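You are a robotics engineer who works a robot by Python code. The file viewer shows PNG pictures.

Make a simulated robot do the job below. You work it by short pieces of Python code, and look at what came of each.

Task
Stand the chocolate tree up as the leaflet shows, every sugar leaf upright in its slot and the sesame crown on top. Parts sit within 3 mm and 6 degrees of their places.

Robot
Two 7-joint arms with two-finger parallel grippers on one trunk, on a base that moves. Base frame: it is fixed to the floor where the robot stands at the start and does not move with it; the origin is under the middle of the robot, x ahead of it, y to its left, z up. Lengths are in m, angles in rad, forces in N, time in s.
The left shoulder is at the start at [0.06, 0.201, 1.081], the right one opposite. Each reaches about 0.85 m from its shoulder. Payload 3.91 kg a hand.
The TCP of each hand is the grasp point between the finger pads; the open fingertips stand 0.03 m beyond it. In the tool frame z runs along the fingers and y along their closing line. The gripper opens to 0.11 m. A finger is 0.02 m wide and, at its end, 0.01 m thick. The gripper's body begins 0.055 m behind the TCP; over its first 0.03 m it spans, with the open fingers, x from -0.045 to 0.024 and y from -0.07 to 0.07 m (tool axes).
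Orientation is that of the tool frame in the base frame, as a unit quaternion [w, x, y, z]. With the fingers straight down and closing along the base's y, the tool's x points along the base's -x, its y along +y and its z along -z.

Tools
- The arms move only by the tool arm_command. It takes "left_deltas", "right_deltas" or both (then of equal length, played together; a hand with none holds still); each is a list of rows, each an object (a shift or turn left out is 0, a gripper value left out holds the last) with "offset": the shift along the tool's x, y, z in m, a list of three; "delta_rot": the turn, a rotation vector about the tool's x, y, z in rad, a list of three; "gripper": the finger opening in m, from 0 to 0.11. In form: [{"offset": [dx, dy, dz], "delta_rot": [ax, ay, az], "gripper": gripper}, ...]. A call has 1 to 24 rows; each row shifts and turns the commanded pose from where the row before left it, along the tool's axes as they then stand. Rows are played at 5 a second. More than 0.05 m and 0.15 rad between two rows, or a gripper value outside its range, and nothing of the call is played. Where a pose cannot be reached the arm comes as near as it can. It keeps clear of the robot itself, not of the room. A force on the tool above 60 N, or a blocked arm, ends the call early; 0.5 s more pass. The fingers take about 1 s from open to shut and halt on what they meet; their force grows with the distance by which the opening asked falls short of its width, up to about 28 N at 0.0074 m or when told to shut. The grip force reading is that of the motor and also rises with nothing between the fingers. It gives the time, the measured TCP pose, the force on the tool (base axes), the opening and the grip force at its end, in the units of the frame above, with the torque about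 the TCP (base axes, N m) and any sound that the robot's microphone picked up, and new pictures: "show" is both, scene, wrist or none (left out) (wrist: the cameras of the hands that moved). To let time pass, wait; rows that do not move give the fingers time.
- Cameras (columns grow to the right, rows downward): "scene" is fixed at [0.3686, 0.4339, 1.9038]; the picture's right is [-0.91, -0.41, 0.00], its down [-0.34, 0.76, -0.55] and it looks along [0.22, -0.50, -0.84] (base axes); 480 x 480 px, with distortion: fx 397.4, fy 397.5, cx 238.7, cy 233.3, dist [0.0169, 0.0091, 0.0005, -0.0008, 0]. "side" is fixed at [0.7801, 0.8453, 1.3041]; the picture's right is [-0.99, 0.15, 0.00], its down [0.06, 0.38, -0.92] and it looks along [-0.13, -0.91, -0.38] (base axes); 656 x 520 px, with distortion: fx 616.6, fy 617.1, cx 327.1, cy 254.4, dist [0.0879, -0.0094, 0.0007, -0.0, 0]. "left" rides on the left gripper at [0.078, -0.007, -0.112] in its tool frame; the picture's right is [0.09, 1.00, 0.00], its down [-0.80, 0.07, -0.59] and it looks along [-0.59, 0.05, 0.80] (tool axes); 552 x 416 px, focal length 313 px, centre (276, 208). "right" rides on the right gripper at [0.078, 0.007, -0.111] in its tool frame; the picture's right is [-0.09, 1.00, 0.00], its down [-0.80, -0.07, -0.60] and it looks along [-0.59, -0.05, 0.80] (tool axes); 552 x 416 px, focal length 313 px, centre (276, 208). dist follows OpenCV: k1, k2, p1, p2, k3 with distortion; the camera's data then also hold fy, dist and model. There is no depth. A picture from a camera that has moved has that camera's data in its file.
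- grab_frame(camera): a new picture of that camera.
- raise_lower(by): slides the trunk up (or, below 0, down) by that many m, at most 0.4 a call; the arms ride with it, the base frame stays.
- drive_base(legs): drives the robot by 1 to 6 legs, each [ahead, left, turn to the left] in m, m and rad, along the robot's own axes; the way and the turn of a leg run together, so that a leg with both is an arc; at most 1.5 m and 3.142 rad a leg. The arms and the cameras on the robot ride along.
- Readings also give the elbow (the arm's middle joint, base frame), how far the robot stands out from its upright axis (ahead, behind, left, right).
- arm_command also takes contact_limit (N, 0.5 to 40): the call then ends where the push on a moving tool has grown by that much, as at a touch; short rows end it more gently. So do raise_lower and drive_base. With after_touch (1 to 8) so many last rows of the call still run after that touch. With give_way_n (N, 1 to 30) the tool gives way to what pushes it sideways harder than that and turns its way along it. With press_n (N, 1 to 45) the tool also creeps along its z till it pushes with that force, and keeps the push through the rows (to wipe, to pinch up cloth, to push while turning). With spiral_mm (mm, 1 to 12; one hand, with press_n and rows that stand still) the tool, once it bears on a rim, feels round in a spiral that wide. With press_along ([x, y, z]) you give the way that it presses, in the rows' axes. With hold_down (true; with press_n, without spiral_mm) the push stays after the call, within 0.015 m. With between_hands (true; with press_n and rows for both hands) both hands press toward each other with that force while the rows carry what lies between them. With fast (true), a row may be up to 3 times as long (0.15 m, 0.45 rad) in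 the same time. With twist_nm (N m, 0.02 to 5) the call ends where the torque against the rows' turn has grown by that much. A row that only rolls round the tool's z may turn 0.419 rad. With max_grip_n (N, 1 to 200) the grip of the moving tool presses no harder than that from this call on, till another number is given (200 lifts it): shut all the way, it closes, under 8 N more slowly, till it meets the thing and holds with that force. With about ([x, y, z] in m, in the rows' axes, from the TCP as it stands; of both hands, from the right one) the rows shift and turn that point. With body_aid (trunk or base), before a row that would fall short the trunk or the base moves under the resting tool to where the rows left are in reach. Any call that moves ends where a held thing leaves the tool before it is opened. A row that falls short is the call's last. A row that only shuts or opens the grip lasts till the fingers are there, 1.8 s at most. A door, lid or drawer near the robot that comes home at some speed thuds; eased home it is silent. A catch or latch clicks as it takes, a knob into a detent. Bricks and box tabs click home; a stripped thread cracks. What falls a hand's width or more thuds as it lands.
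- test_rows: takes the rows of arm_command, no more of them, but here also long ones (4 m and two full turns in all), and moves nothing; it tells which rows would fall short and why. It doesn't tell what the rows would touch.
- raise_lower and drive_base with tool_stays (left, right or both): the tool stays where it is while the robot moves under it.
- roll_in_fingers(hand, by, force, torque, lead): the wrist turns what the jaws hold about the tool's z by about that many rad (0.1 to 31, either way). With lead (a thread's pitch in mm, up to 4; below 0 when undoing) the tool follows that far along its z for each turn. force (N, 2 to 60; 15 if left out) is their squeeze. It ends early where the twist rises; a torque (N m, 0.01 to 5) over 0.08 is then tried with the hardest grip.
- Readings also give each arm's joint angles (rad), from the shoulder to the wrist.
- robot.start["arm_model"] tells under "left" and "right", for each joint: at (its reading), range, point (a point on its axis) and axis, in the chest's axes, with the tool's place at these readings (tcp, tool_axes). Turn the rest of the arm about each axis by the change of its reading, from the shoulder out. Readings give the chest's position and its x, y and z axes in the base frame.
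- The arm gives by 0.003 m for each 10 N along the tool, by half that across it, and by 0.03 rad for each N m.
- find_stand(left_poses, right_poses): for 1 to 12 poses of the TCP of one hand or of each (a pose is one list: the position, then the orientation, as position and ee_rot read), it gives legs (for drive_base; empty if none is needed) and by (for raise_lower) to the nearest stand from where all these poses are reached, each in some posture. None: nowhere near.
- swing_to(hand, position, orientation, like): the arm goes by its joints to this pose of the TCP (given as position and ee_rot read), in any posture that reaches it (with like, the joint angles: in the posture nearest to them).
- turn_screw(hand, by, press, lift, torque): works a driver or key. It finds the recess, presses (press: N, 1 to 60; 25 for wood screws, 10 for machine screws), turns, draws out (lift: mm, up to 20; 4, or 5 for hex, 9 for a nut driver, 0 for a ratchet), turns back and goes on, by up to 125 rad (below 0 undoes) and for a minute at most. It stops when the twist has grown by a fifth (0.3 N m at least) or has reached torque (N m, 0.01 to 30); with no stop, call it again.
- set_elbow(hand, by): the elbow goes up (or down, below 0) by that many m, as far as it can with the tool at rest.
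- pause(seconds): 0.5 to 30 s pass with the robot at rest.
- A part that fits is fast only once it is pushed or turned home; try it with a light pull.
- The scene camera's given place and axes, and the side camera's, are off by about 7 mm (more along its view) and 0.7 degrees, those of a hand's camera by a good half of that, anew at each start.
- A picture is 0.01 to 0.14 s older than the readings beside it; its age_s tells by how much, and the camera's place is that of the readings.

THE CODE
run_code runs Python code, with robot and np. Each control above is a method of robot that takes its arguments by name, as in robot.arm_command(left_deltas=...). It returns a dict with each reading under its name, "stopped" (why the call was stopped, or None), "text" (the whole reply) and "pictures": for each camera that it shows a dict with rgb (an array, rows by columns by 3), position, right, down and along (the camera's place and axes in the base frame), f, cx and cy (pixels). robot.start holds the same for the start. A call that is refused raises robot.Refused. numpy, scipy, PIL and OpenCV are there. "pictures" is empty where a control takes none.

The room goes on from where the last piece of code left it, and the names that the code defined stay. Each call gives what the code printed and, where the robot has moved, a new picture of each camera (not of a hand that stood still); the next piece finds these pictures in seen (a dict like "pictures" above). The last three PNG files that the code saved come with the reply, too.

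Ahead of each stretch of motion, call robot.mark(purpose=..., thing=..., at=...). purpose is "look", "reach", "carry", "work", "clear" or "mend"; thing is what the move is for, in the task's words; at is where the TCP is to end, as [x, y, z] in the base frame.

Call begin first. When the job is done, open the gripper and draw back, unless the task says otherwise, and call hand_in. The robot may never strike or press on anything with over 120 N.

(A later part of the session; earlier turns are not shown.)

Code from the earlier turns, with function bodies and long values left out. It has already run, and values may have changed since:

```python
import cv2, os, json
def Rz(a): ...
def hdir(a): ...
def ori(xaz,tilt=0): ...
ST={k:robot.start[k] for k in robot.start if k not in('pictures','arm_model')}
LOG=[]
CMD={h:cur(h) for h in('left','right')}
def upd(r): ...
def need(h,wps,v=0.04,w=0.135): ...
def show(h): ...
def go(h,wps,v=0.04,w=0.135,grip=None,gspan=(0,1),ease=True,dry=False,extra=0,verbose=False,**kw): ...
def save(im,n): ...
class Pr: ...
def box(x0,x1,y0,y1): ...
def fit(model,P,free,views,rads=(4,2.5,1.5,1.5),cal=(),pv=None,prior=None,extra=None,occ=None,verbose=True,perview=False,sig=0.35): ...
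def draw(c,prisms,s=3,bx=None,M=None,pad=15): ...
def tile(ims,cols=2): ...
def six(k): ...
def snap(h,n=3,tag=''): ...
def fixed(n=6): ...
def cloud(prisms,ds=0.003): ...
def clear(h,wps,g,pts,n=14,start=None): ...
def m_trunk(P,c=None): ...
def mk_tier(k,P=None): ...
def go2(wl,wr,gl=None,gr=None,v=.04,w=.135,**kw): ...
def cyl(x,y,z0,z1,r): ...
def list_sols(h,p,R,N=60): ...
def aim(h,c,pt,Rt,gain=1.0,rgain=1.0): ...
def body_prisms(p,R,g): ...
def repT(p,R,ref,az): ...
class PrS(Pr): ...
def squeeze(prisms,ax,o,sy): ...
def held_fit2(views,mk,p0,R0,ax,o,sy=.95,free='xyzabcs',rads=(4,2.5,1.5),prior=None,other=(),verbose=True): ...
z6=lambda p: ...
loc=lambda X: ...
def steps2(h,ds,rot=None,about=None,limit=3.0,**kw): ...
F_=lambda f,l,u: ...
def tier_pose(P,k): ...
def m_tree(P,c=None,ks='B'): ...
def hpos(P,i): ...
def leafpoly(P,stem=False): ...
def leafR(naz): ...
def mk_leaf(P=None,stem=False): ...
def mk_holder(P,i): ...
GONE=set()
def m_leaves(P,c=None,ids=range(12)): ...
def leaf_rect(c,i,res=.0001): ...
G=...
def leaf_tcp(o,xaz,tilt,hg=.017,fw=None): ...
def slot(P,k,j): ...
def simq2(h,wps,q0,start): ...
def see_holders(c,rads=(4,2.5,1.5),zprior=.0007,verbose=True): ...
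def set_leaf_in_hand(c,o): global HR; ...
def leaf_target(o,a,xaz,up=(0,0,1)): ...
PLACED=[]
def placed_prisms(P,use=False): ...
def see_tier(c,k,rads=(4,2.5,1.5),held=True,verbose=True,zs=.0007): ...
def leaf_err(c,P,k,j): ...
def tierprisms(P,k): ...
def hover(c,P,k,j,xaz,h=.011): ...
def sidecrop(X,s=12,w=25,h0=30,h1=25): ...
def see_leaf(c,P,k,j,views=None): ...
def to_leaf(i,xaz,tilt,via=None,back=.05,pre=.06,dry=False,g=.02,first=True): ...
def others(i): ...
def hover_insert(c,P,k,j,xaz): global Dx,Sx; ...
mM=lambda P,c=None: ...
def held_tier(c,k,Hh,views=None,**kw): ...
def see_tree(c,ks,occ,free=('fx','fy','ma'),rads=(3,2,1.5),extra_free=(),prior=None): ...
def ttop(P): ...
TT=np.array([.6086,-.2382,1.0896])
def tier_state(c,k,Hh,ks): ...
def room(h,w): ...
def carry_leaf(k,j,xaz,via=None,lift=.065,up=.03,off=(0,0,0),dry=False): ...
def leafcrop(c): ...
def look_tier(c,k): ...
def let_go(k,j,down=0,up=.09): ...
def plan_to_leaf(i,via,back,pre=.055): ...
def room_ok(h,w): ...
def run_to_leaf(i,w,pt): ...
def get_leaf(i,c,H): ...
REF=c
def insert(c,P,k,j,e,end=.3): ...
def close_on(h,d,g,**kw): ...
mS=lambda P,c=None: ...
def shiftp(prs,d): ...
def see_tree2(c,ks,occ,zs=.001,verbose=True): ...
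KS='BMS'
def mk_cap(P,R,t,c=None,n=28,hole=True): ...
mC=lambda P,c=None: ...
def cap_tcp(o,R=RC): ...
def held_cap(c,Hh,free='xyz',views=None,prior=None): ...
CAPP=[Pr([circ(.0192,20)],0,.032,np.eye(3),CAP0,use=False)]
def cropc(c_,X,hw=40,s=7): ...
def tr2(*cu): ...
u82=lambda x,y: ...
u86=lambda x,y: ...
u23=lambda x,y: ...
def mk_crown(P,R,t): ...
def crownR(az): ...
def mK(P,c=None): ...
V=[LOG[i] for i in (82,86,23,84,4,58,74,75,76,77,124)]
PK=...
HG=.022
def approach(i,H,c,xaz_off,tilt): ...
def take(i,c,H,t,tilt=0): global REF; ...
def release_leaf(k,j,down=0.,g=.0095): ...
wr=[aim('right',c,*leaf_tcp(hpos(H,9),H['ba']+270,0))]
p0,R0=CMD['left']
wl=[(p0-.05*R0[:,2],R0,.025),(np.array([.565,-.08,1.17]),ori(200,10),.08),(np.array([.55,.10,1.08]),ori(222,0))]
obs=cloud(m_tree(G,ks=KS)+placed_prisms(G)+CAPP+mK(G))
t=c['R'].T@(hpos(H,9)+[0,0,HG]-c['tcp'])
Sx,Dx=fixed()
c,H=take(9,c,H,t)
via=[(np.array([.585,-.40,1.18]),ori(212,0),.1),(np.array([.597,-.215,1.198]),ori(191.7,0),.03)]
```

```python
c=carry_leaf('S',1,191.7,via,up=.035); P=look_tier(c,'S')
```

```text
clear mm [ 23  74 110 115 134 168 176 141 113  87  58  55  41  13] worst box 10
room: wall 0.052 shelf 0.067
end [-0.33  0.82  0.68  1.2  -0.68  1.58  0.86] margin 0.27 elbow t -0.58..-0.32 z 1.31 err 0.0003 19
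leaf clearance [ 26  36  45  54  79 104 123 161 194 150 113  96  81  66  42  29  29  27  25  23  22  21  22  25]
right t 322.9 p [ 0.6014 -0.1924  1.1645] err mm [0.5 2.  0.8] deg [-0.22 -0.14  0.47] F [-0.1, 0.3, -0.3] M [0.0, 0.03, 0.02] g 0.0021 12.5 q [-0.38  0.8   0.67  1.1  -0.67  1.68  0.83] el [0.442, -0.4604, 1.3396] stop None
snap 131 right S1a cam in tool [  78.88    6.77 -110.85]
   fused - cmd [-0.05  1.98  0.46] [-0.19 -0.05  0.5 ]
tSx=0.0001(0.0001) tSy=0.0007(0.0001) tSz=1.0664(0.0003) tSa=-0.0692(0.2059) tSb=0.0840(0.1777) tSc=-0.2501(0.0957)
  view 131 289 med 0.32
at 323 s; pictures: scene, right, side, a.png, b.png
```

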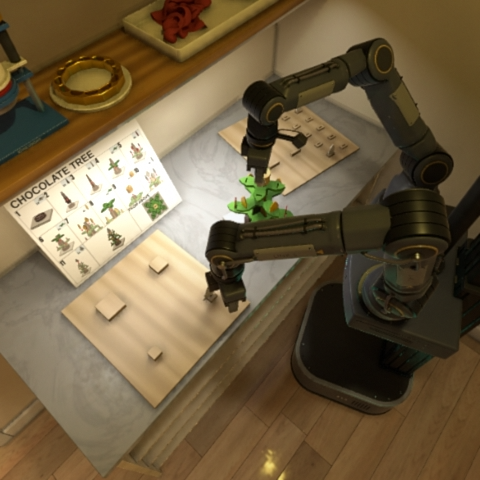

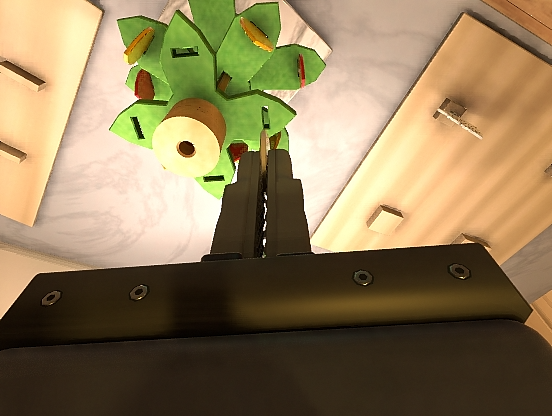

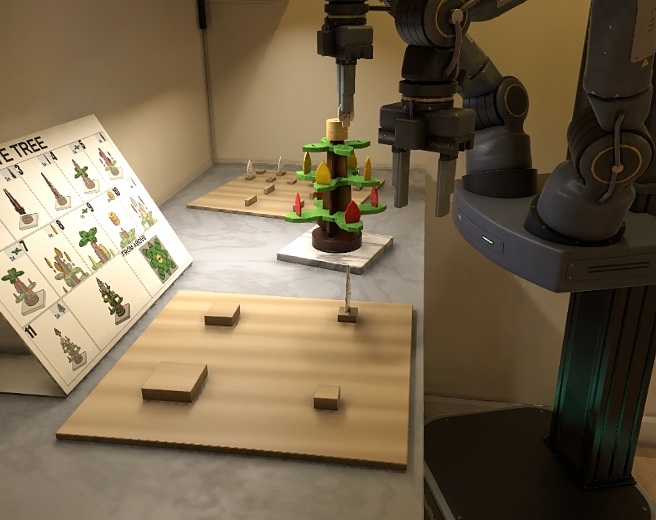

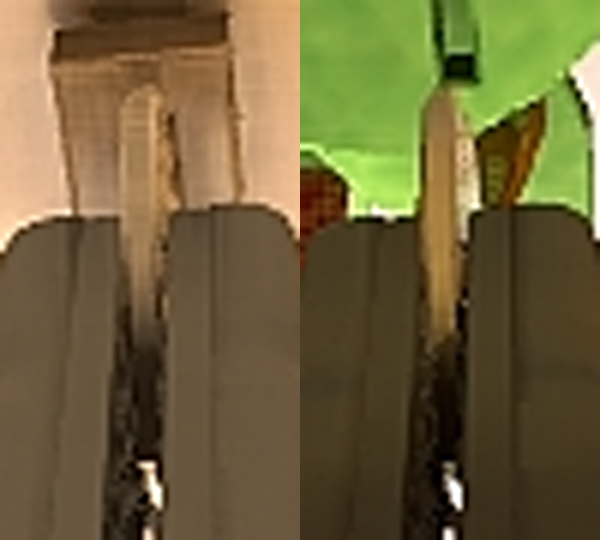

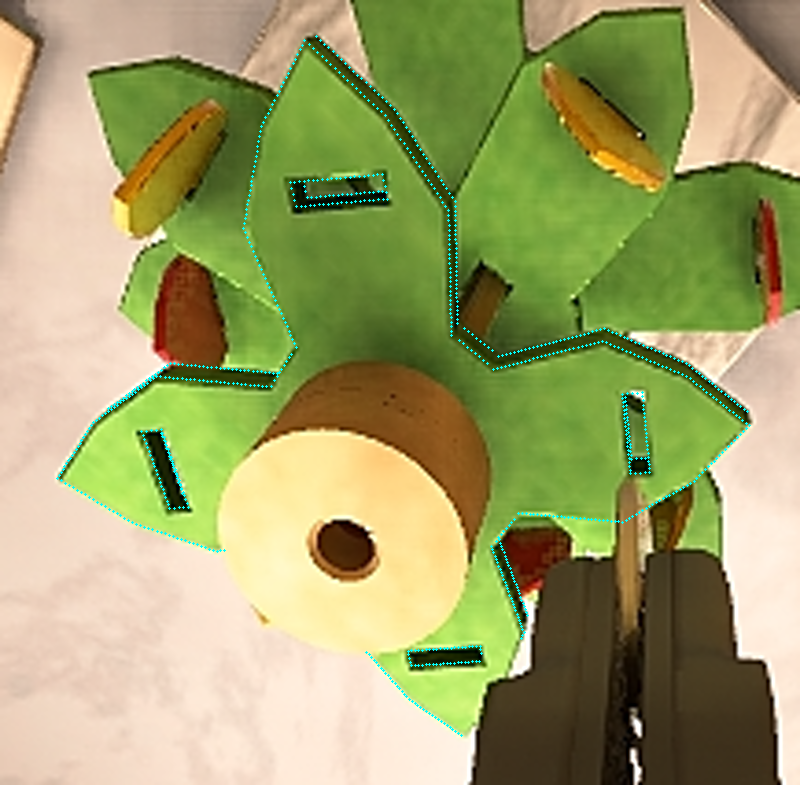

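```python
def hover_insert(c,P,k,j,xaz):
    global Sx,Dx
    o,a=slot(P,k,j)
    clear('right',[aim('right',c,*leaf_target(o,a,xaz))],.0095,cloud(m_tree(G,ks=KS)+placed_prisms(G)+CAPP),n=5)
    c,P,e=hover(c,P,k,j,xaz); Sx,Dx=fixed(); im1=sidecrop(o,8)
    if abs(e[0])>2.5 or abs(e[1])>2.5 or e[2]<8.: save(im1,'a.png'); print('NOT INSERTED'); return c,P,e
    r,c,P,e=insert(c,P,k,j,e); Sx,Dx=fixed()
    save(tile([im1,sidecrop(o,8),leafcrop(REF),leafcrop(c)],4),'a.png'); return c,P,e
G['tSz']=1.0657
c,P,e=hover_insert(c,P,'S',1,191.7)
```

```text
clear mm [21 13  9  9  3] worst box 11
right t 323.9 p [ 0.6019 -0.1958  1.1313] err mm [0.4 0.6 0.5] deg [0.   0.31 0.27] F [0.4, 0.6, -0.1] M [-0.05, 0.0, 0.0] g 0.0021 12.3 q [-0.34  0.81  0.65  1.2  -0.66  1.58  0.86] el [0.4471, -0.4673, 1.3343] stop None
snap 132 right S1h cam in tool [  77.32    7.5  -109.44]
   fused - cmd [ 0.74  1.03 -0.4 ] [-0.01  0.3   0.3 ]
tSx=0.0000(0.0001) tSy=0.0004(0.0001) tSz=1.0666(0.0002) tSa=-0.1109(0.2142) tSb=0.0062(0.1652) tSc=-0.1063(0.0845)
  view 132 256 med 0.2 
leaf - slot: radial,tangential,up mm [-0.72 -0.69 11.56] yaw -0.34 lean [-0.25 -0.31]
right t 326.2 p [ 0.5994 -0.1939  1.1188] err mm [-1.2  1.9 -0.8] deg [0.   0.31 0.27] F [-0.3, 0.6, -0.6] M [0.04, 0.02, 0.0] g 0.0021 12.7 q [-0.33  0.81  0.65  1.23 -0.66  1.55  0.87] el [0.4481, -0.4692, 1.3301] stop None
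snap 133 right S1i cam in tool [  77.25    6.37 -110.94]
   fused - cmd [-0.73  1.82 -0.85] [-0.    0.27  0.31]
tSx=-0.0006(0.0001) tSy=0.0009(0.0001) tSz=1.0662(0.0002) tSa=-0.1391(0.2100) tSb=0.0195(0.1558) tSc=0.0381(0.0866)
  view 133 274 med 0.21 
leaf - slot: radial,tangential,up mm [0.26 1.05 0.22] yaw -0.48 lean [-0.25 -0.28]
at 326 s; pictures: scene, right, side, a.png
```

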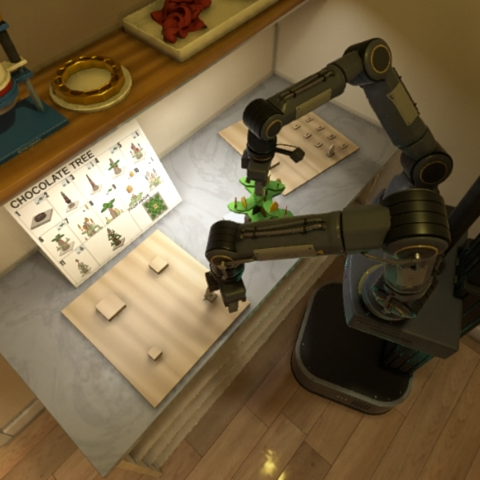

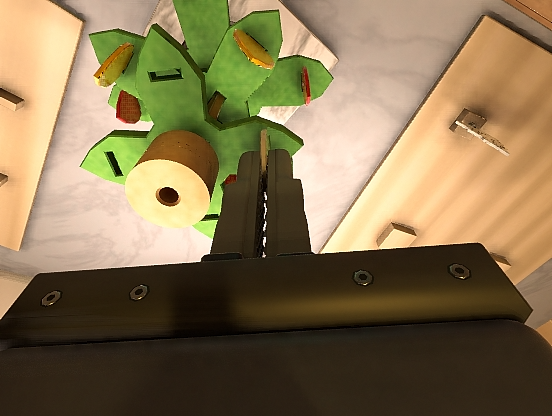

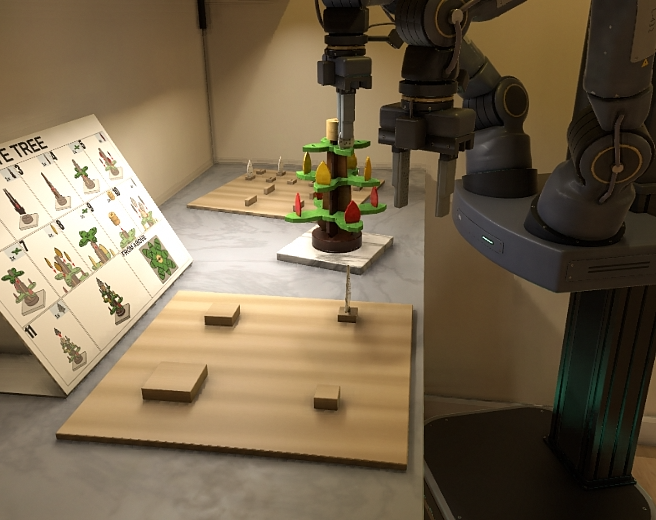

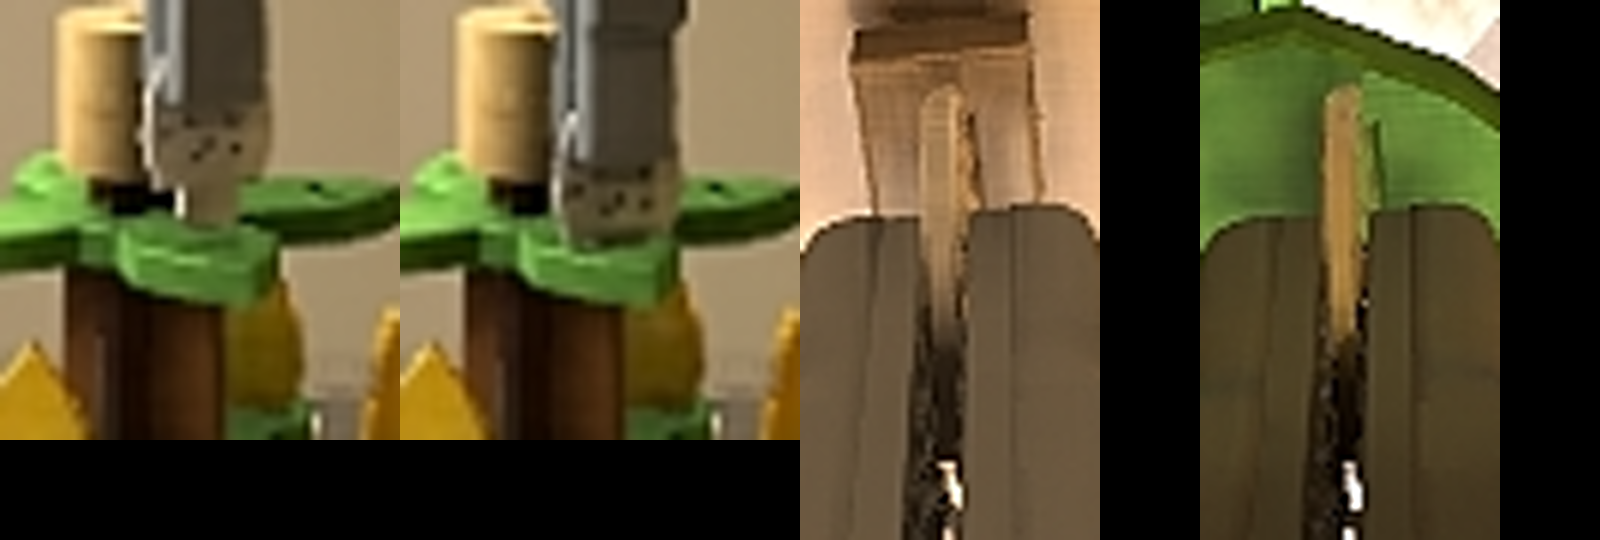

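```python
c,P=let_go('S',1,up=.06)
def to_leaf(i,xaz,tilt,via=None,back=.05,pre=.06,dry=False,g=.0095,first=True):
    p0,R0=CMD['right']
    pt,Rt=leaf_tcp(hpos(G,i),xaz,tilt)
    w=[(p0-back*R0[:,2],R0,back*.5)]+(via or [])+[(pt-pre*Rt[:,2],Rt)]
    obs=cloud(m_tree(G,ks=KS)+placed_prisms(G)+m_leaves(G)+CAPP)
    clear('right',w,g,obs); q,s=simq2('right',w+[(pt,Rt)],ST['right_joint angles'],CMD['right']); print(s,need('right',w))
    return w,pt
w,pt=plan_to_leaf(0,[(np.array([.615,-.33,1.18]),ori(203,0),.07),(np.array([.65,-.57,.995]),ori(228,0),.07)],.06,pre=.05)
```

```text
right t 326.9 p [ 0.6018 -0.1941  1.1188] err mm [ 1.2  1.7 -0.8] deg [-0.12  0.41  0.38] F [-0.7, 0.8, 1.2] M [-0.01, -0.02, 0.02] g 0.0101 0.1 q [-0.34  0.81  0.65  1.22 -0.66  1.55  0.87] el [0.4484, -0.4673, 1.3339] stop None
snap 134 right S1o cam in tool [  79.55    8.68 -109.56]
   fused - cmd [ 0.38  2.56 -1.47] [-0.05  0.34  0.34]
tSx=-0.0001(0.0001) tSy=0.0013(0.0001) tSz=1.0654(0.0002) tSa=-0.0597(0.2147) tSb=0.0864(0.1570) tSc=0.0262(0.0800)
  view 134 290 med 0.22 
hx=-0.0002(0.0006) hz=-0.0000(0.0001) ha=-0.0320(0.2654) hc=0.1239(0.9032)
  view 134 58 med 0.38 
leaf lean radial,tangential deg [-0.03 -0.12] offset [-0.02 -0.18  0.  ]
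clear mm [  2  31  42  47  71  80 109 120 148 127 101  85  44  30] worst box 7
end [ 0.69  1.05  0.62  0.68 -0.87  1.42 -1.3 ] margin 0.31 elbow t -0.54..-0.32 z 1.18 err 0.0001 20
room: wall 0.08 shelf 0.032
20 rows
every row is in reach
at 327 s; pictures: scene, right, side
```

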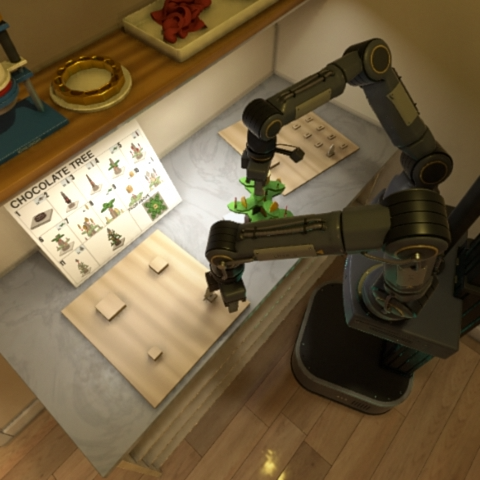

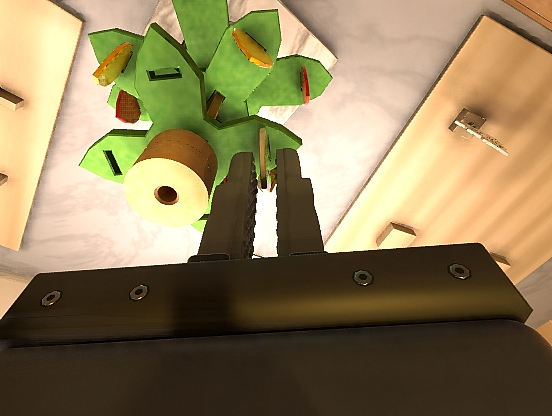

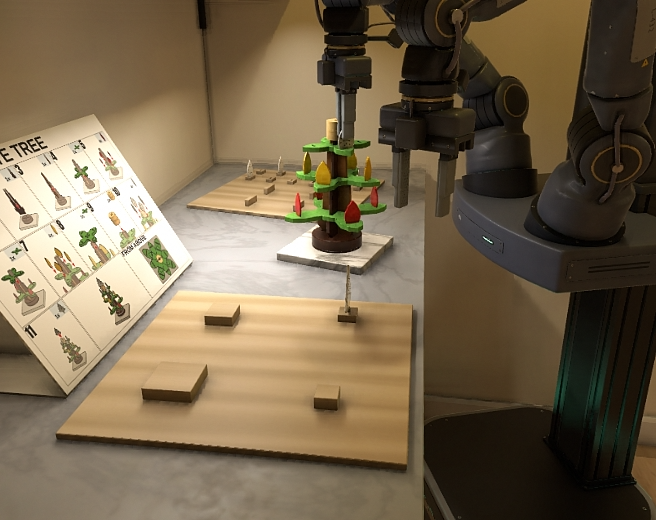

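```python
w,pt=plan_to_leaf(0,[(np.array([.61,-.32,1.18]),ori(203,0),.07),(np.array([.64,-.56,.99]),ori(228,0),.07)],.062,pre=.05)
c,H=run_to_leaf(0,w,pt)
```

```text
clear mm [  2  32  42  46  66  75 103 114 145 119  97  83  45  30] worst box 7
end [ 0.69  1.05  0.62  0.68 -0.87  1.42 -1.3 ] margin 0.31 elbow t -0.54..-0.32 z 1.18 err 0.0001 20
room: wall 0.08 shelf 0.044
20 rows
every row is in reach
right t 332.0 p [ 0.7604 -0.758   0.9755] err mm [ 3.2  4.  -0.7] deg [0.14 0.22 0.66] F [1.1, 1.0, 0.0] M [-0.05, -0.01, -0.01] g 0.0202 0.1 q [ 0.65  1.    0.63  0.63 -0.86  1.52 -1.31] el [0.4551, -0.6871, 1.2021] stop None
snap 135 right h0pre cam in tool [  77.2     6.42 -110.4 ]
   fused - cmd [ 3.6   4.18 -1.16] [0.13 0.22 0.58]
dux=0.0010(0.0001) duy=0.0012(0.0001) dz=-0.0004(0.0001) dan=0.0793(0.0459)
  view 135 316 med 0.22 
[ 0.0016  0.0008 -0.0004]
at 332 s; pictures: scene, right, side
```

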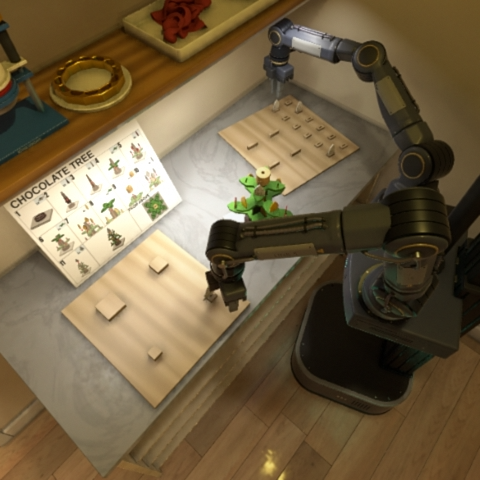

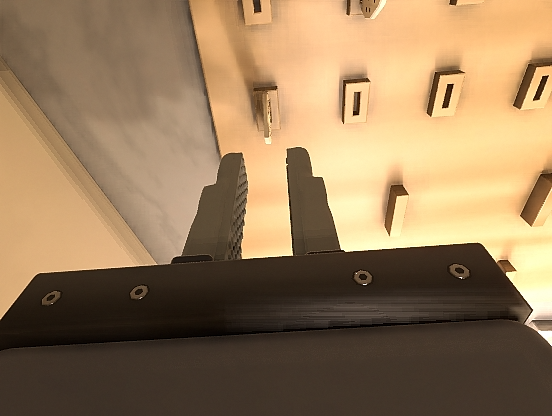

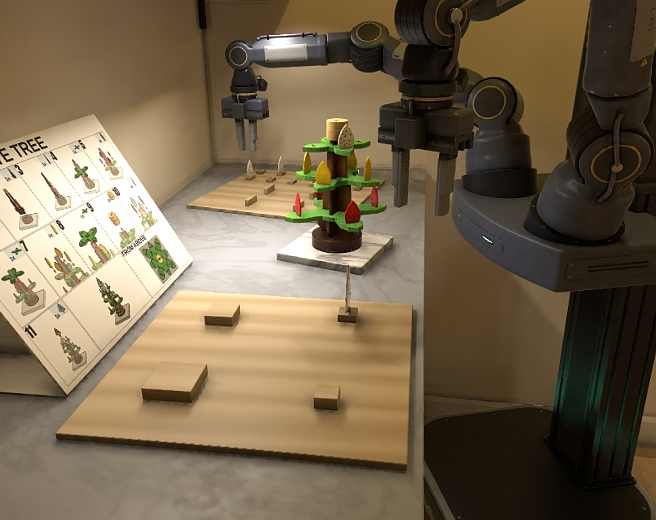

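```python
c,H=get_leaf(0,c,H)
via=[(np.array([.65,-.57,.99]),ori(255,0),.07),(np.array([.655,-.35,1.17]),ori(276,0),.06)]
carry_leaf('S',0,281.7,via,lift=.055,up=.035,off=hdir(280)*.006,dry=True)
```

```text
right t 333.1 p [ 0.7576 -0.7639  0.9249] err mm [ 2.3  1.5 -2.1] deg [0.09 0.06 0.5 ] F [0.4, 0.0, -0.4] M [0.0, -0.02, -0.02] g 0.0202 0.0 q [ 0.7   1.05  0.66  0.7  -0.9   1.41 -1.28] el [0.4537, -0.6995, 1.1787] stop None
snap 136 right h0at cam in tool [  76.43    6.41 -110.57]
   fused - cmd [ 2.86  2.17 -2.42] [0.11 0.05 0.54]
dux=0.0002(0.0001) duy=0.0000(0.0001) dz=0.0001(0.0001) dan=0.0989(0.0388)
  view 136 442 med 0.32 
leaf mid in tool mm [-0.91  1.11 28.27]
right t 334.3 p [ 0.7581 -0.7614  0.9275] err mm [ 3.4  2.6 -1.3] deg [0.23 0.28 0.4 ] F [-0.3, 0.4, 0.6] M [-0.02, -0.01, 0.0] g 0.0022 16.2 q [ 0.7   1.05  0.66  0.7  -0.9   1.42 -1.28] el [0.4565, -0.7011, 1.1829] stop None
mean F [-0.21, -0.04, -0.1]
snap 137 right h0g cam in tool [  77.73    6.28 -111.17]
   fused - cmd [ 3.59  2.67 -1.31] [0.21 0.29 0.45]
dux=0.0008(0.0001) duy=0.0009(0.0001) dz=0.0013(0.0001) dan=-0.0496(0.0396)
  view 137 373 med 0.27 
leaf mid in tool mm [ 0.26 -0.12 29.94]
held [ 0.28  0.05 51.94]
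clear mm [ 24  72  81  89 102 128 164 140 121  94  78  56  30  13] worst box 7
room: wall 0.077 shelf 0.041
end [-0.18  0.92  0.87  1.08 -0.87  1.69 -0.79] margin 0.24 elbow t -0.55..-0.33 z 1.18 err 0.0003 18
leaf clearance [ 23  31  37  42  52  54  62  74  87 106 125 158 166 150 127  97  77  64  58  53  44  34  29  26]
18 rows
every row is in reach
at 334 s; pictures: scene, right, side, a.png
```

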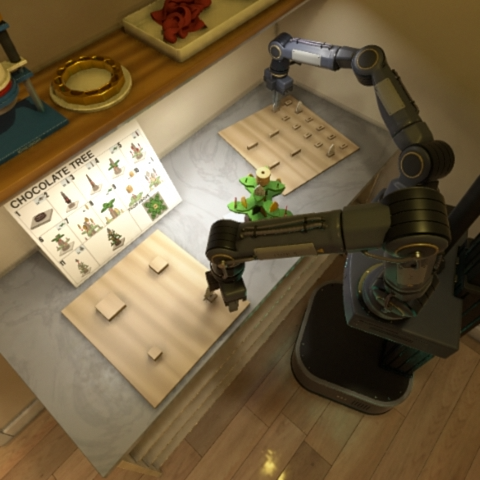

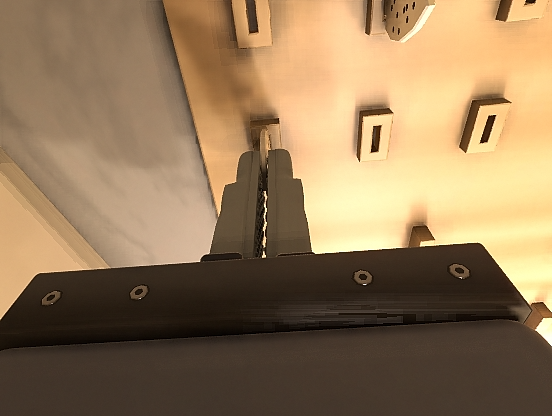

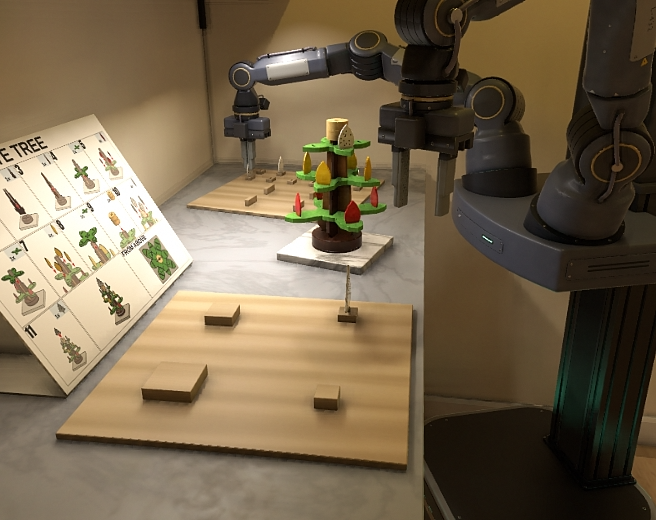

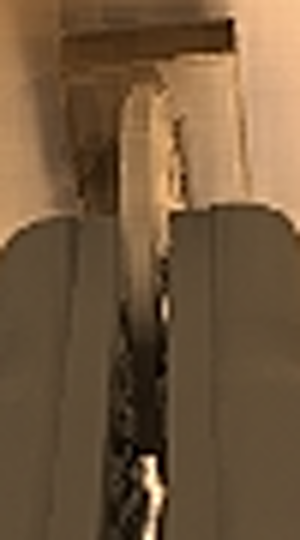

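```python
c=carry_leaf('S',0,281.7,via,lift=.055,up=.035,off=hdir(280)*.006); P=look_tier(c,'S')
```

```text
clear mm [ 24  72  81  89 102 128 164 140 121  94  78  56  30  13] worst box 7
room: wall 0.077 shelf 0.041
end [-0.18  0.92  0.87  1.08 -0.87  1.69 -0.79] margin 0.24 elbow t -0.55..-0.33 z 1.18 err 0.0003 18
leaf clearance [ 23  31  37  42  52  54  62  74  87 106 125 158 166 150 127  97  77  64  58  53  44  34  29  26]
right t 338.9 p [ 0.6527 -0.2326  1.1628] err mm [-0.5  1.8 -1.3] deg [-0.04 -0.01  0.32] F [-0.1, -0.4, -0.7] M [0.0, 0.0, 0.02] g 0.0019 15.3 q [-0.22  0.88  0.87  0.99 -0.85  1.77 -0.83] el [0.4737, -0.4846, 1.306] stop None
snap 138 right S0a cam in tool [  77.9     6.26 -110.5 ]
   fused - cmd [-0.32  1.81 -1.77] [-0.09  0.01  0.34]
tSx=-0.0004(0.0001) tSy=0.0014(0.0001) tSz=1.0659(0.0003) tSa=-0.0055(0.2256) tSb=0.1013(0.2094) tSc=0.0753(0.1068)
  view 138 236 med 0.3
at 339 s; pictures: scene, right, side, a.png, b.png
```

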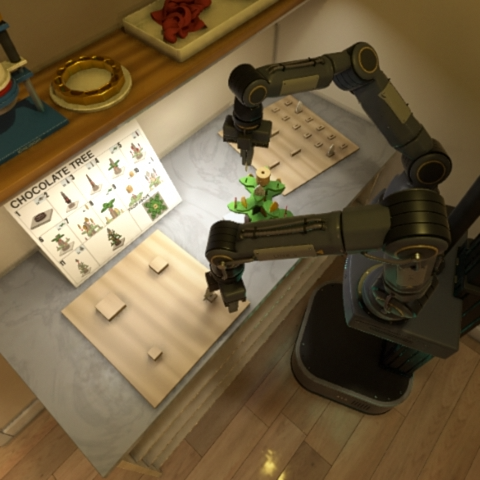

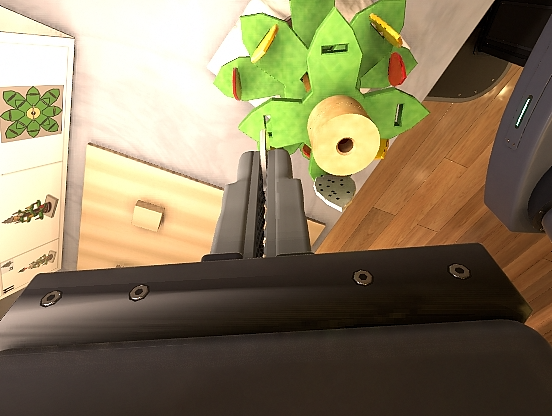

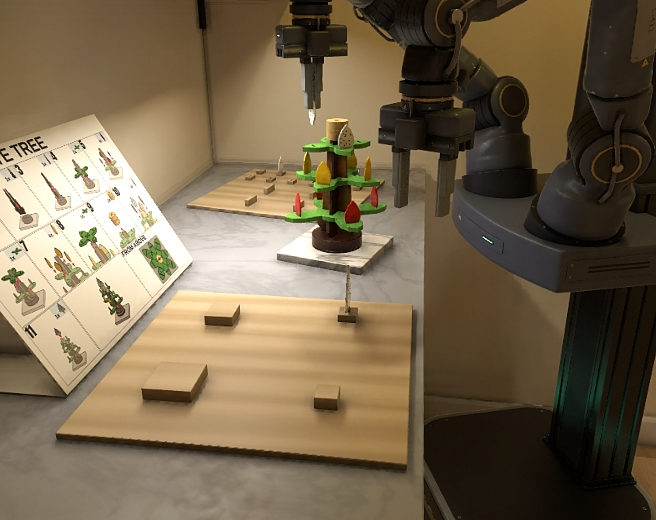

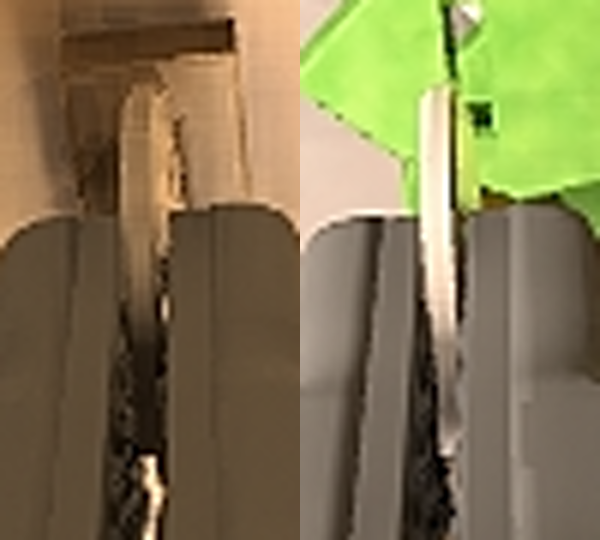

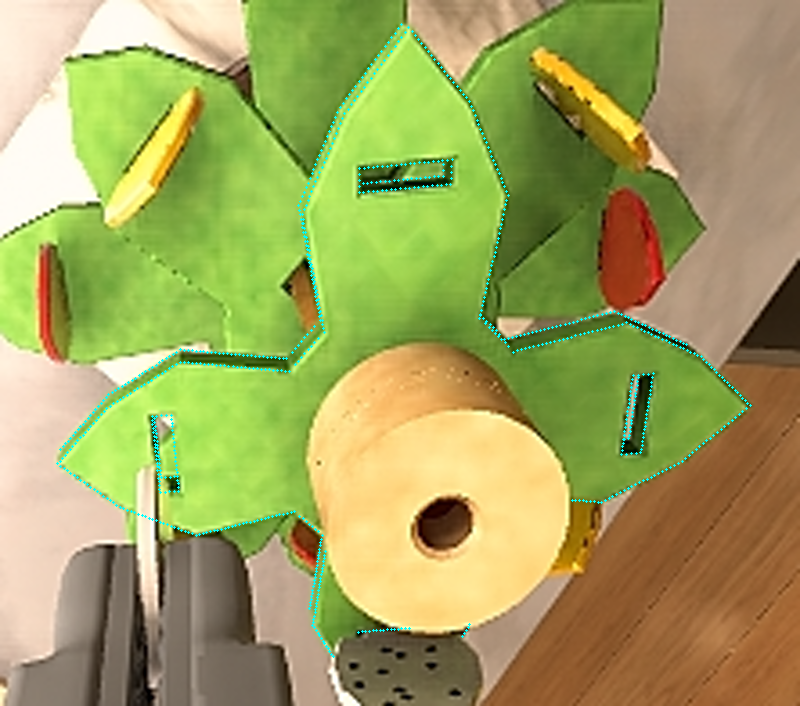

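```python
c,P,e=hover_insert(c,P,'S',0,281.7)
```

```text
clear mm [22 14 10 10  6] worst box 8
right t 339.9 p [ 0.6525 -0.2294  1.1323] err mm [-0.2 -0.1 -0.2] deg [-0.14 -0.    0.55] F [-0.1, 0.1, 0.5] M [-0.04, 0.01, -0.01] g 0.0019 15.3 q [-0.19  0.9   0.86  1.07 -0.85  1.69 -0.79] el [0.4792, -0.4905, 1.2975] stop None
snap 139 right S0h cam in tool [  76.78    6.73 -110.4 ]
   fused - cmd [-0.44  0.6  -0.6 ] [-0.11  0.05  0.53]
tSx=-0.0009(0.0001) tSy=0.0012(0.0001) tSz=1.0657(0.0003) tSa=-0.0780(0.2200) tSb=0.1266(0.1815) tSc=0.0345(0.0793)
  view 139 294 med 0.24 
leaf - slot: radial,tangential,up mm [ 0.11 -1.36 13.86] yaw 0.24 lean [0.04 0.01]
right t 342.2 p [ 0.6531 -0.2268  1.1192] err mm [0.7 1.2 0.2] deg [-0.14 -0.    0.55] F [0.0, -0.4, 0.9] M [-0.04, 0.05, -0.03] g 0.0019 15.2 q [-0.18  0.91  0.85  1.1  -0.86  1.66 -0.78] el [0.4814, -0.4878, 1.2953] stop None
snap 140 right S0i cam in tool [  77.07    5.88 -109.6 ]
   fused - cmd [ 1.05  1.74 -0.61] [-0.16  0.    0.55]
tSx=0.0003(0.0001) tSy=0.0018(0.0001) tSz=1.0650(0.0003) tSa=-0.0533(0.2238) tSb=0.0402(0.2151) tSc=0.7125(0.0961)
  view 140 230 med 0.37 
leaf - slot: radial,tangential,up mm [0.41 0.71 0.92] yaw -0.42 lean [0.01 0.07]
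at 342 s; pictures: scene, right, side, a.png
```

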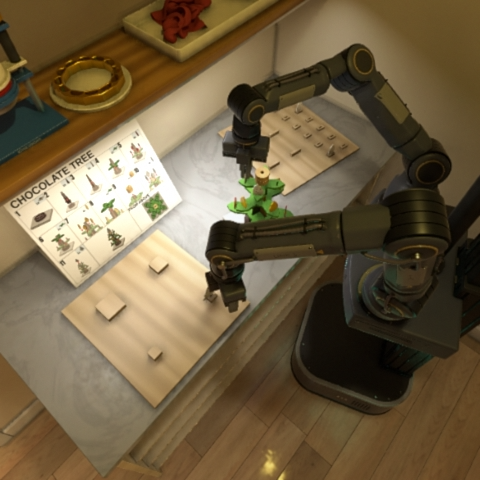

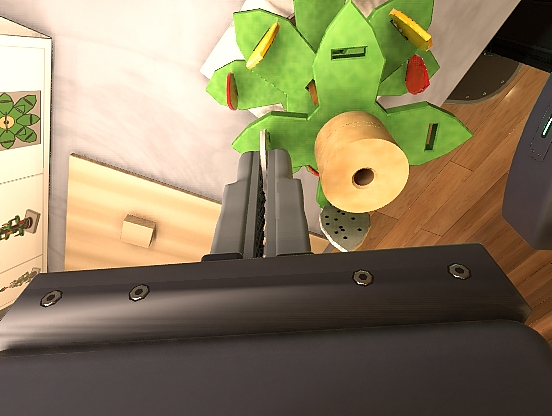

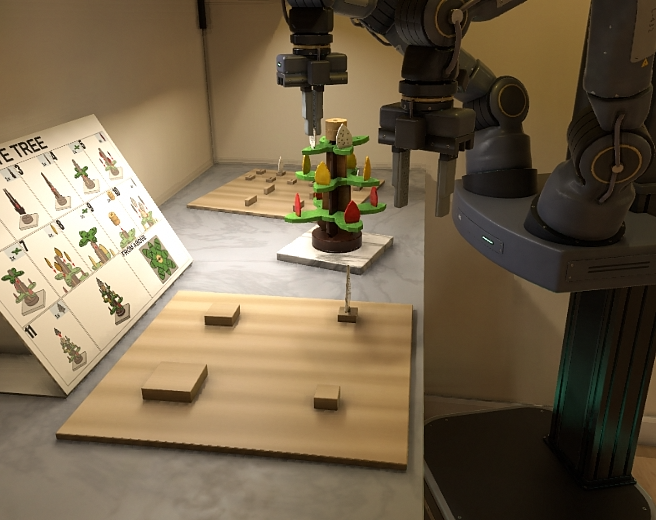

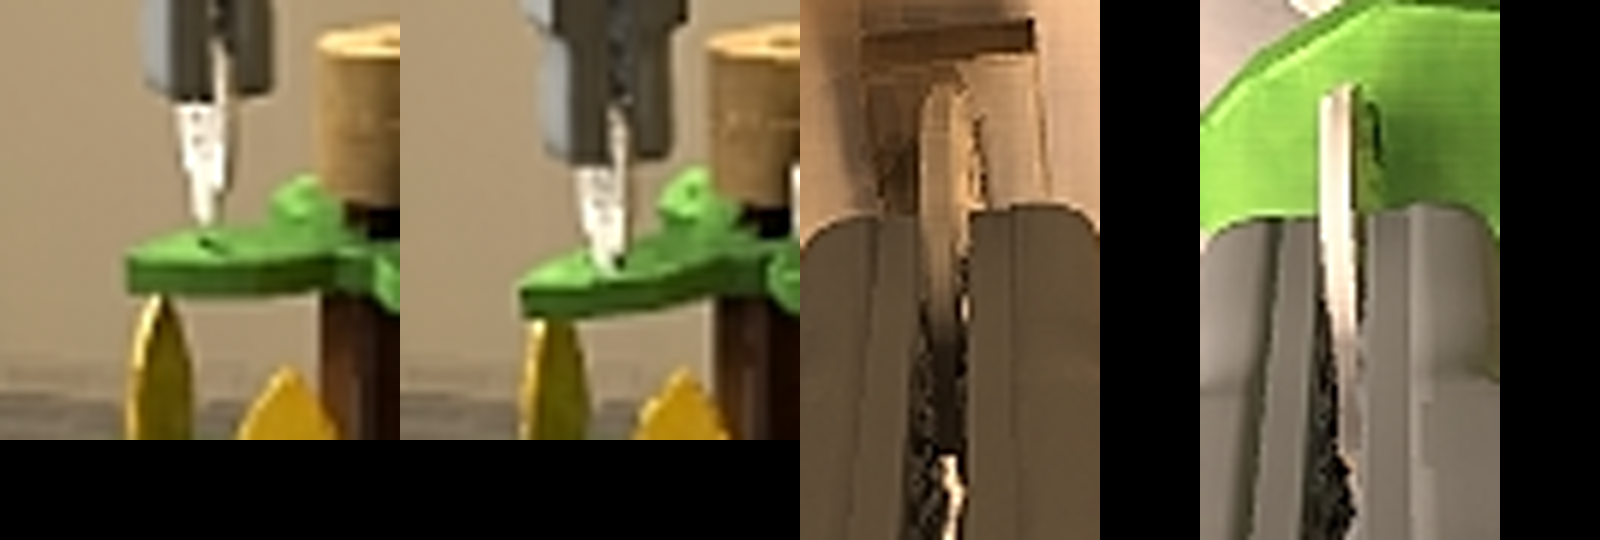

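```python
def see_tier_free(c,k,P0,views=None,held=True):
    c['pv']=None; occ=placed_prisms(G)+m_trunk(G)[:2]+sum([mk_tier(q)(*tier_pose(G,q)[::-1]) for q in KS if q!=k],[])+CAPP
    if held: occ=occ+[Pr([box(-.016,.016,-.008,.044)],-.003,.003,c['R']@HR[1],c['tcp']+c['R']@HR[0])]
    return fit(lambda P,c_:tierprisms(P,k),P0,six('t'+k),views or [c],rads=(4,3,2,1.5),occ=lambda c_:occ)
P0=dict(G); ax=Rz(-G['ma'])@hdir(101.7)*5; P0['tSa'],P0['tSb']=ax[0],ax[1]; P0['tSz']=1.0672
Dx['pv']=None
PF=see_tier_free(c,'S',P0,[c,Dx]); pS_,RS_=tier_pose(PF,'S'); print('tier normal tilt',np.round(np.degrees(Rz(11.7).T@RS_[:,2])[:2],2)); e=leaf_err(c,PF,'S',0)
save(draw(c,tierprisms(PF,'S')+CAPP,4,bx=(210,0,480,210)),'a.png'); save(sidecrop(TT,12,45,25,45),'b.png')
save(cv2.resize(c['rgb'][115:165,245:285],None,fx=20,fy=20,interpolation=cv2.INTER_CUBIC),'c.png')
```

```text
tSx=0.0011(0.0001) tSy=0.0028(0.0000) tSz=1.0675(0.0002) tSa=-5.3246(0.3027) tSb=5.4224(0.2637) tSc=1.4189(0.0812)
  view 140 299 med 0.29 
  view side 48 med 0.38 
tier normal tilt [7.58 0.03]
leaf - slot: radial,tangential,up mm [-0.44 -0.03  4.23] yaw -1.14 lean [0.01 0.07]
at 342 s; pictures: a.png, b.png, c.png
```

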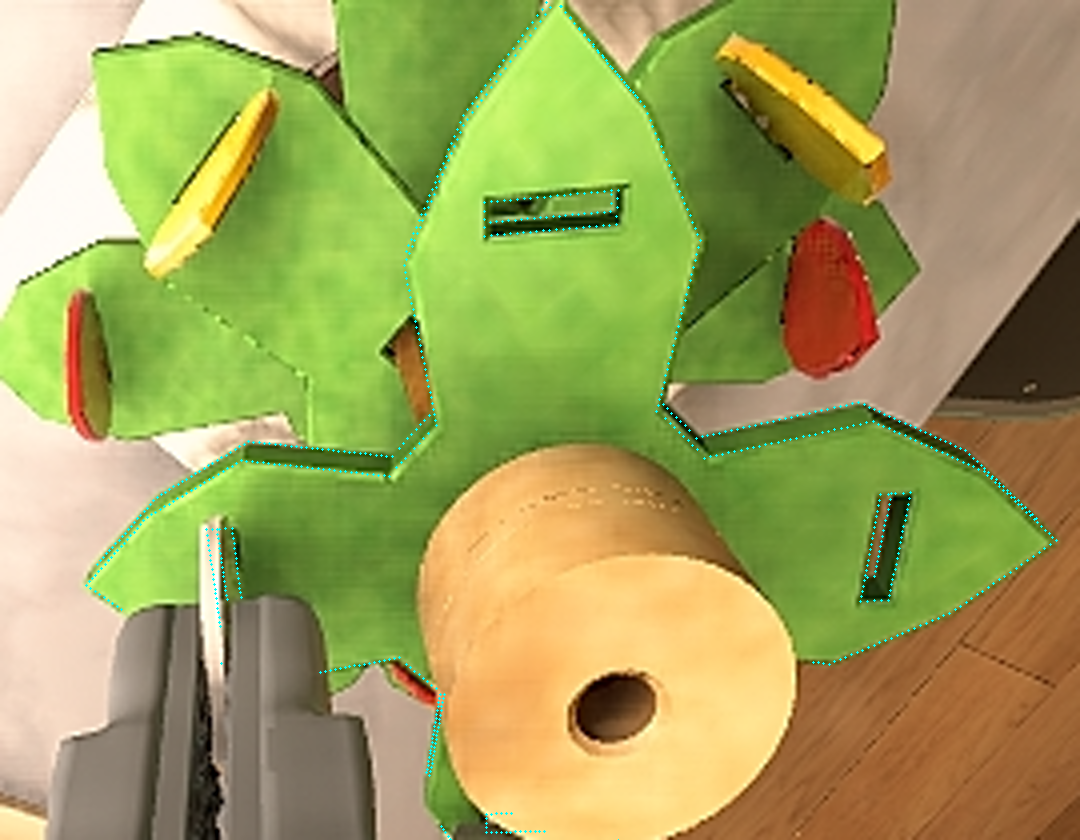

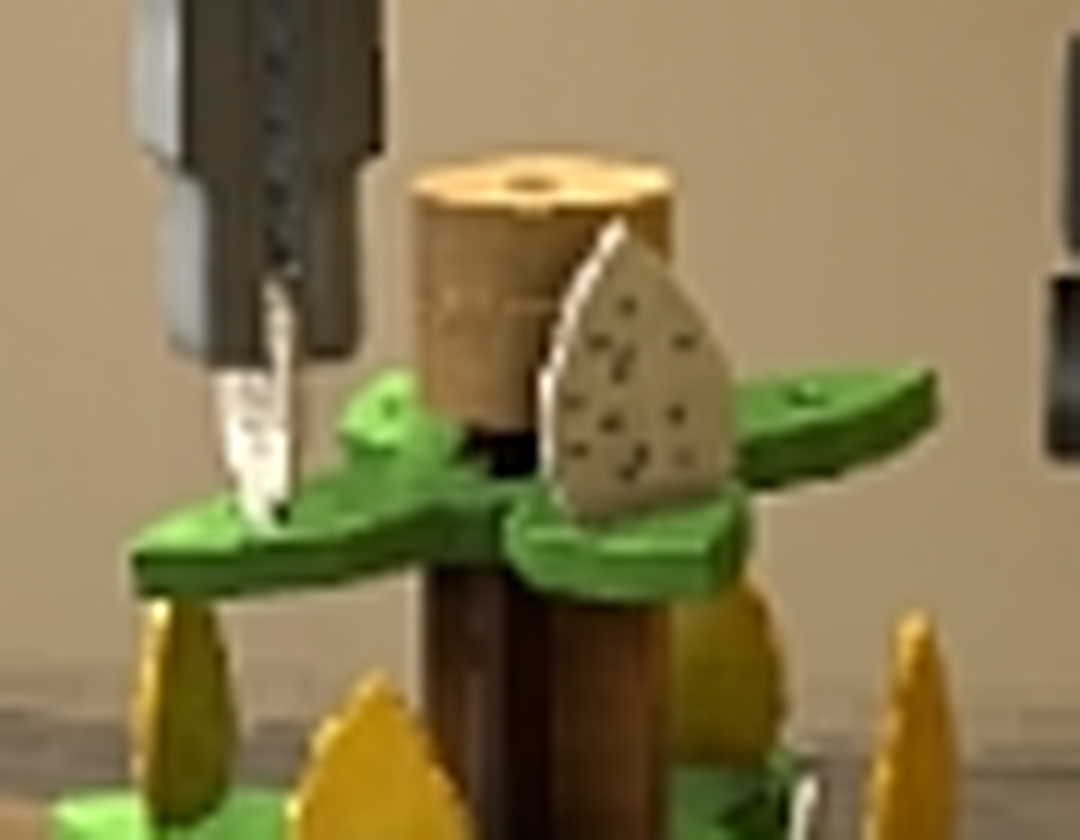

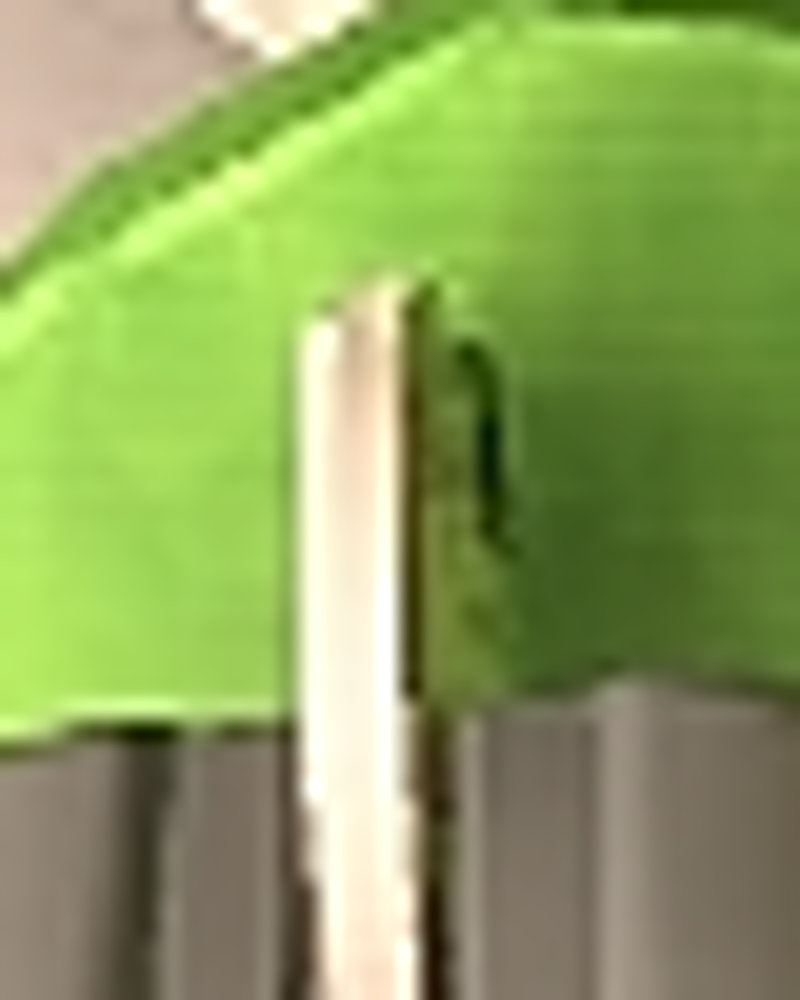

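```python
A=Rz(11.7)
robot.mark(purpose='mend',thing='white sugar leaf',at=(CMD['right'][0]+[0,0,.004]).tolist())
r=steps2('right',[A@[-.4,-.17,1.4]]*3,limit=None)
c=snap('right',4,'S0u'); Sx,Dx=fixed(); Dx['pv']=None
P0=dict(G); P0['tSy']=.0012
PF=see_tier_free(c,'S',P0,[c,Dx]); pS_,RS_=tier_pose(PF,'S'); print('tier normal tilt',np.round(np.degrees(Rz(11.7).T@RS_[:,2])[:2],2)); e=leaf_err(c,PF,'S',0)
save(draw(c,tierprisms(PF,'S')+CAPP,4,bx=(210,0,480,210)),'a.png'); save(sidecrop(TT,12,45,25,45),'b.png')
save(cv2.resize(c['rgb'][115:165,245:285],None,fx=15,fy=15,interpolation=cv2.INTER_CUBIC),'c.png')
```

```text
right t 343.2 p [ 0.6508 -0.2281  1.1229] err mm [-0.5  0.7 -0.3] deg [-0.14 -0.    0.55] F [-0.4, 0.1, 0.5] M [0.02, 0.0, -0.02] g 0.0019 15.4 q [-0.18  0.9   0.85  1.1  -0.85  1.67 -0.79] el [0.4797, -0.4891, 1.2979] stop None
snap 141 right S0u cam in tool [  77.98    4.95 -110.9 ]
   fused - cmd [ 0.36  0.87 -0.43] [-0.15  0.01  0.56]
tSx=0.0001(0.0001) tSy=0.0008(0.0001) tSz=1.0654(0.0002) tSa=-0.2678(0.3358) tSb=0.4340(0.2345) tSc=1.0509(0.0868)
  view 141 291 med 0.23 
  view side 47 med 0.33 
tier normal tilt [ 0.5  -0.11]
leaf - slot: radial,tangential,up mm [-0.82 -0.21  5.24] yaw -0.75 lean [0.01 0.05]
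at 343 s; pictures: scene, right, side, a.png, b.png, c.png
```

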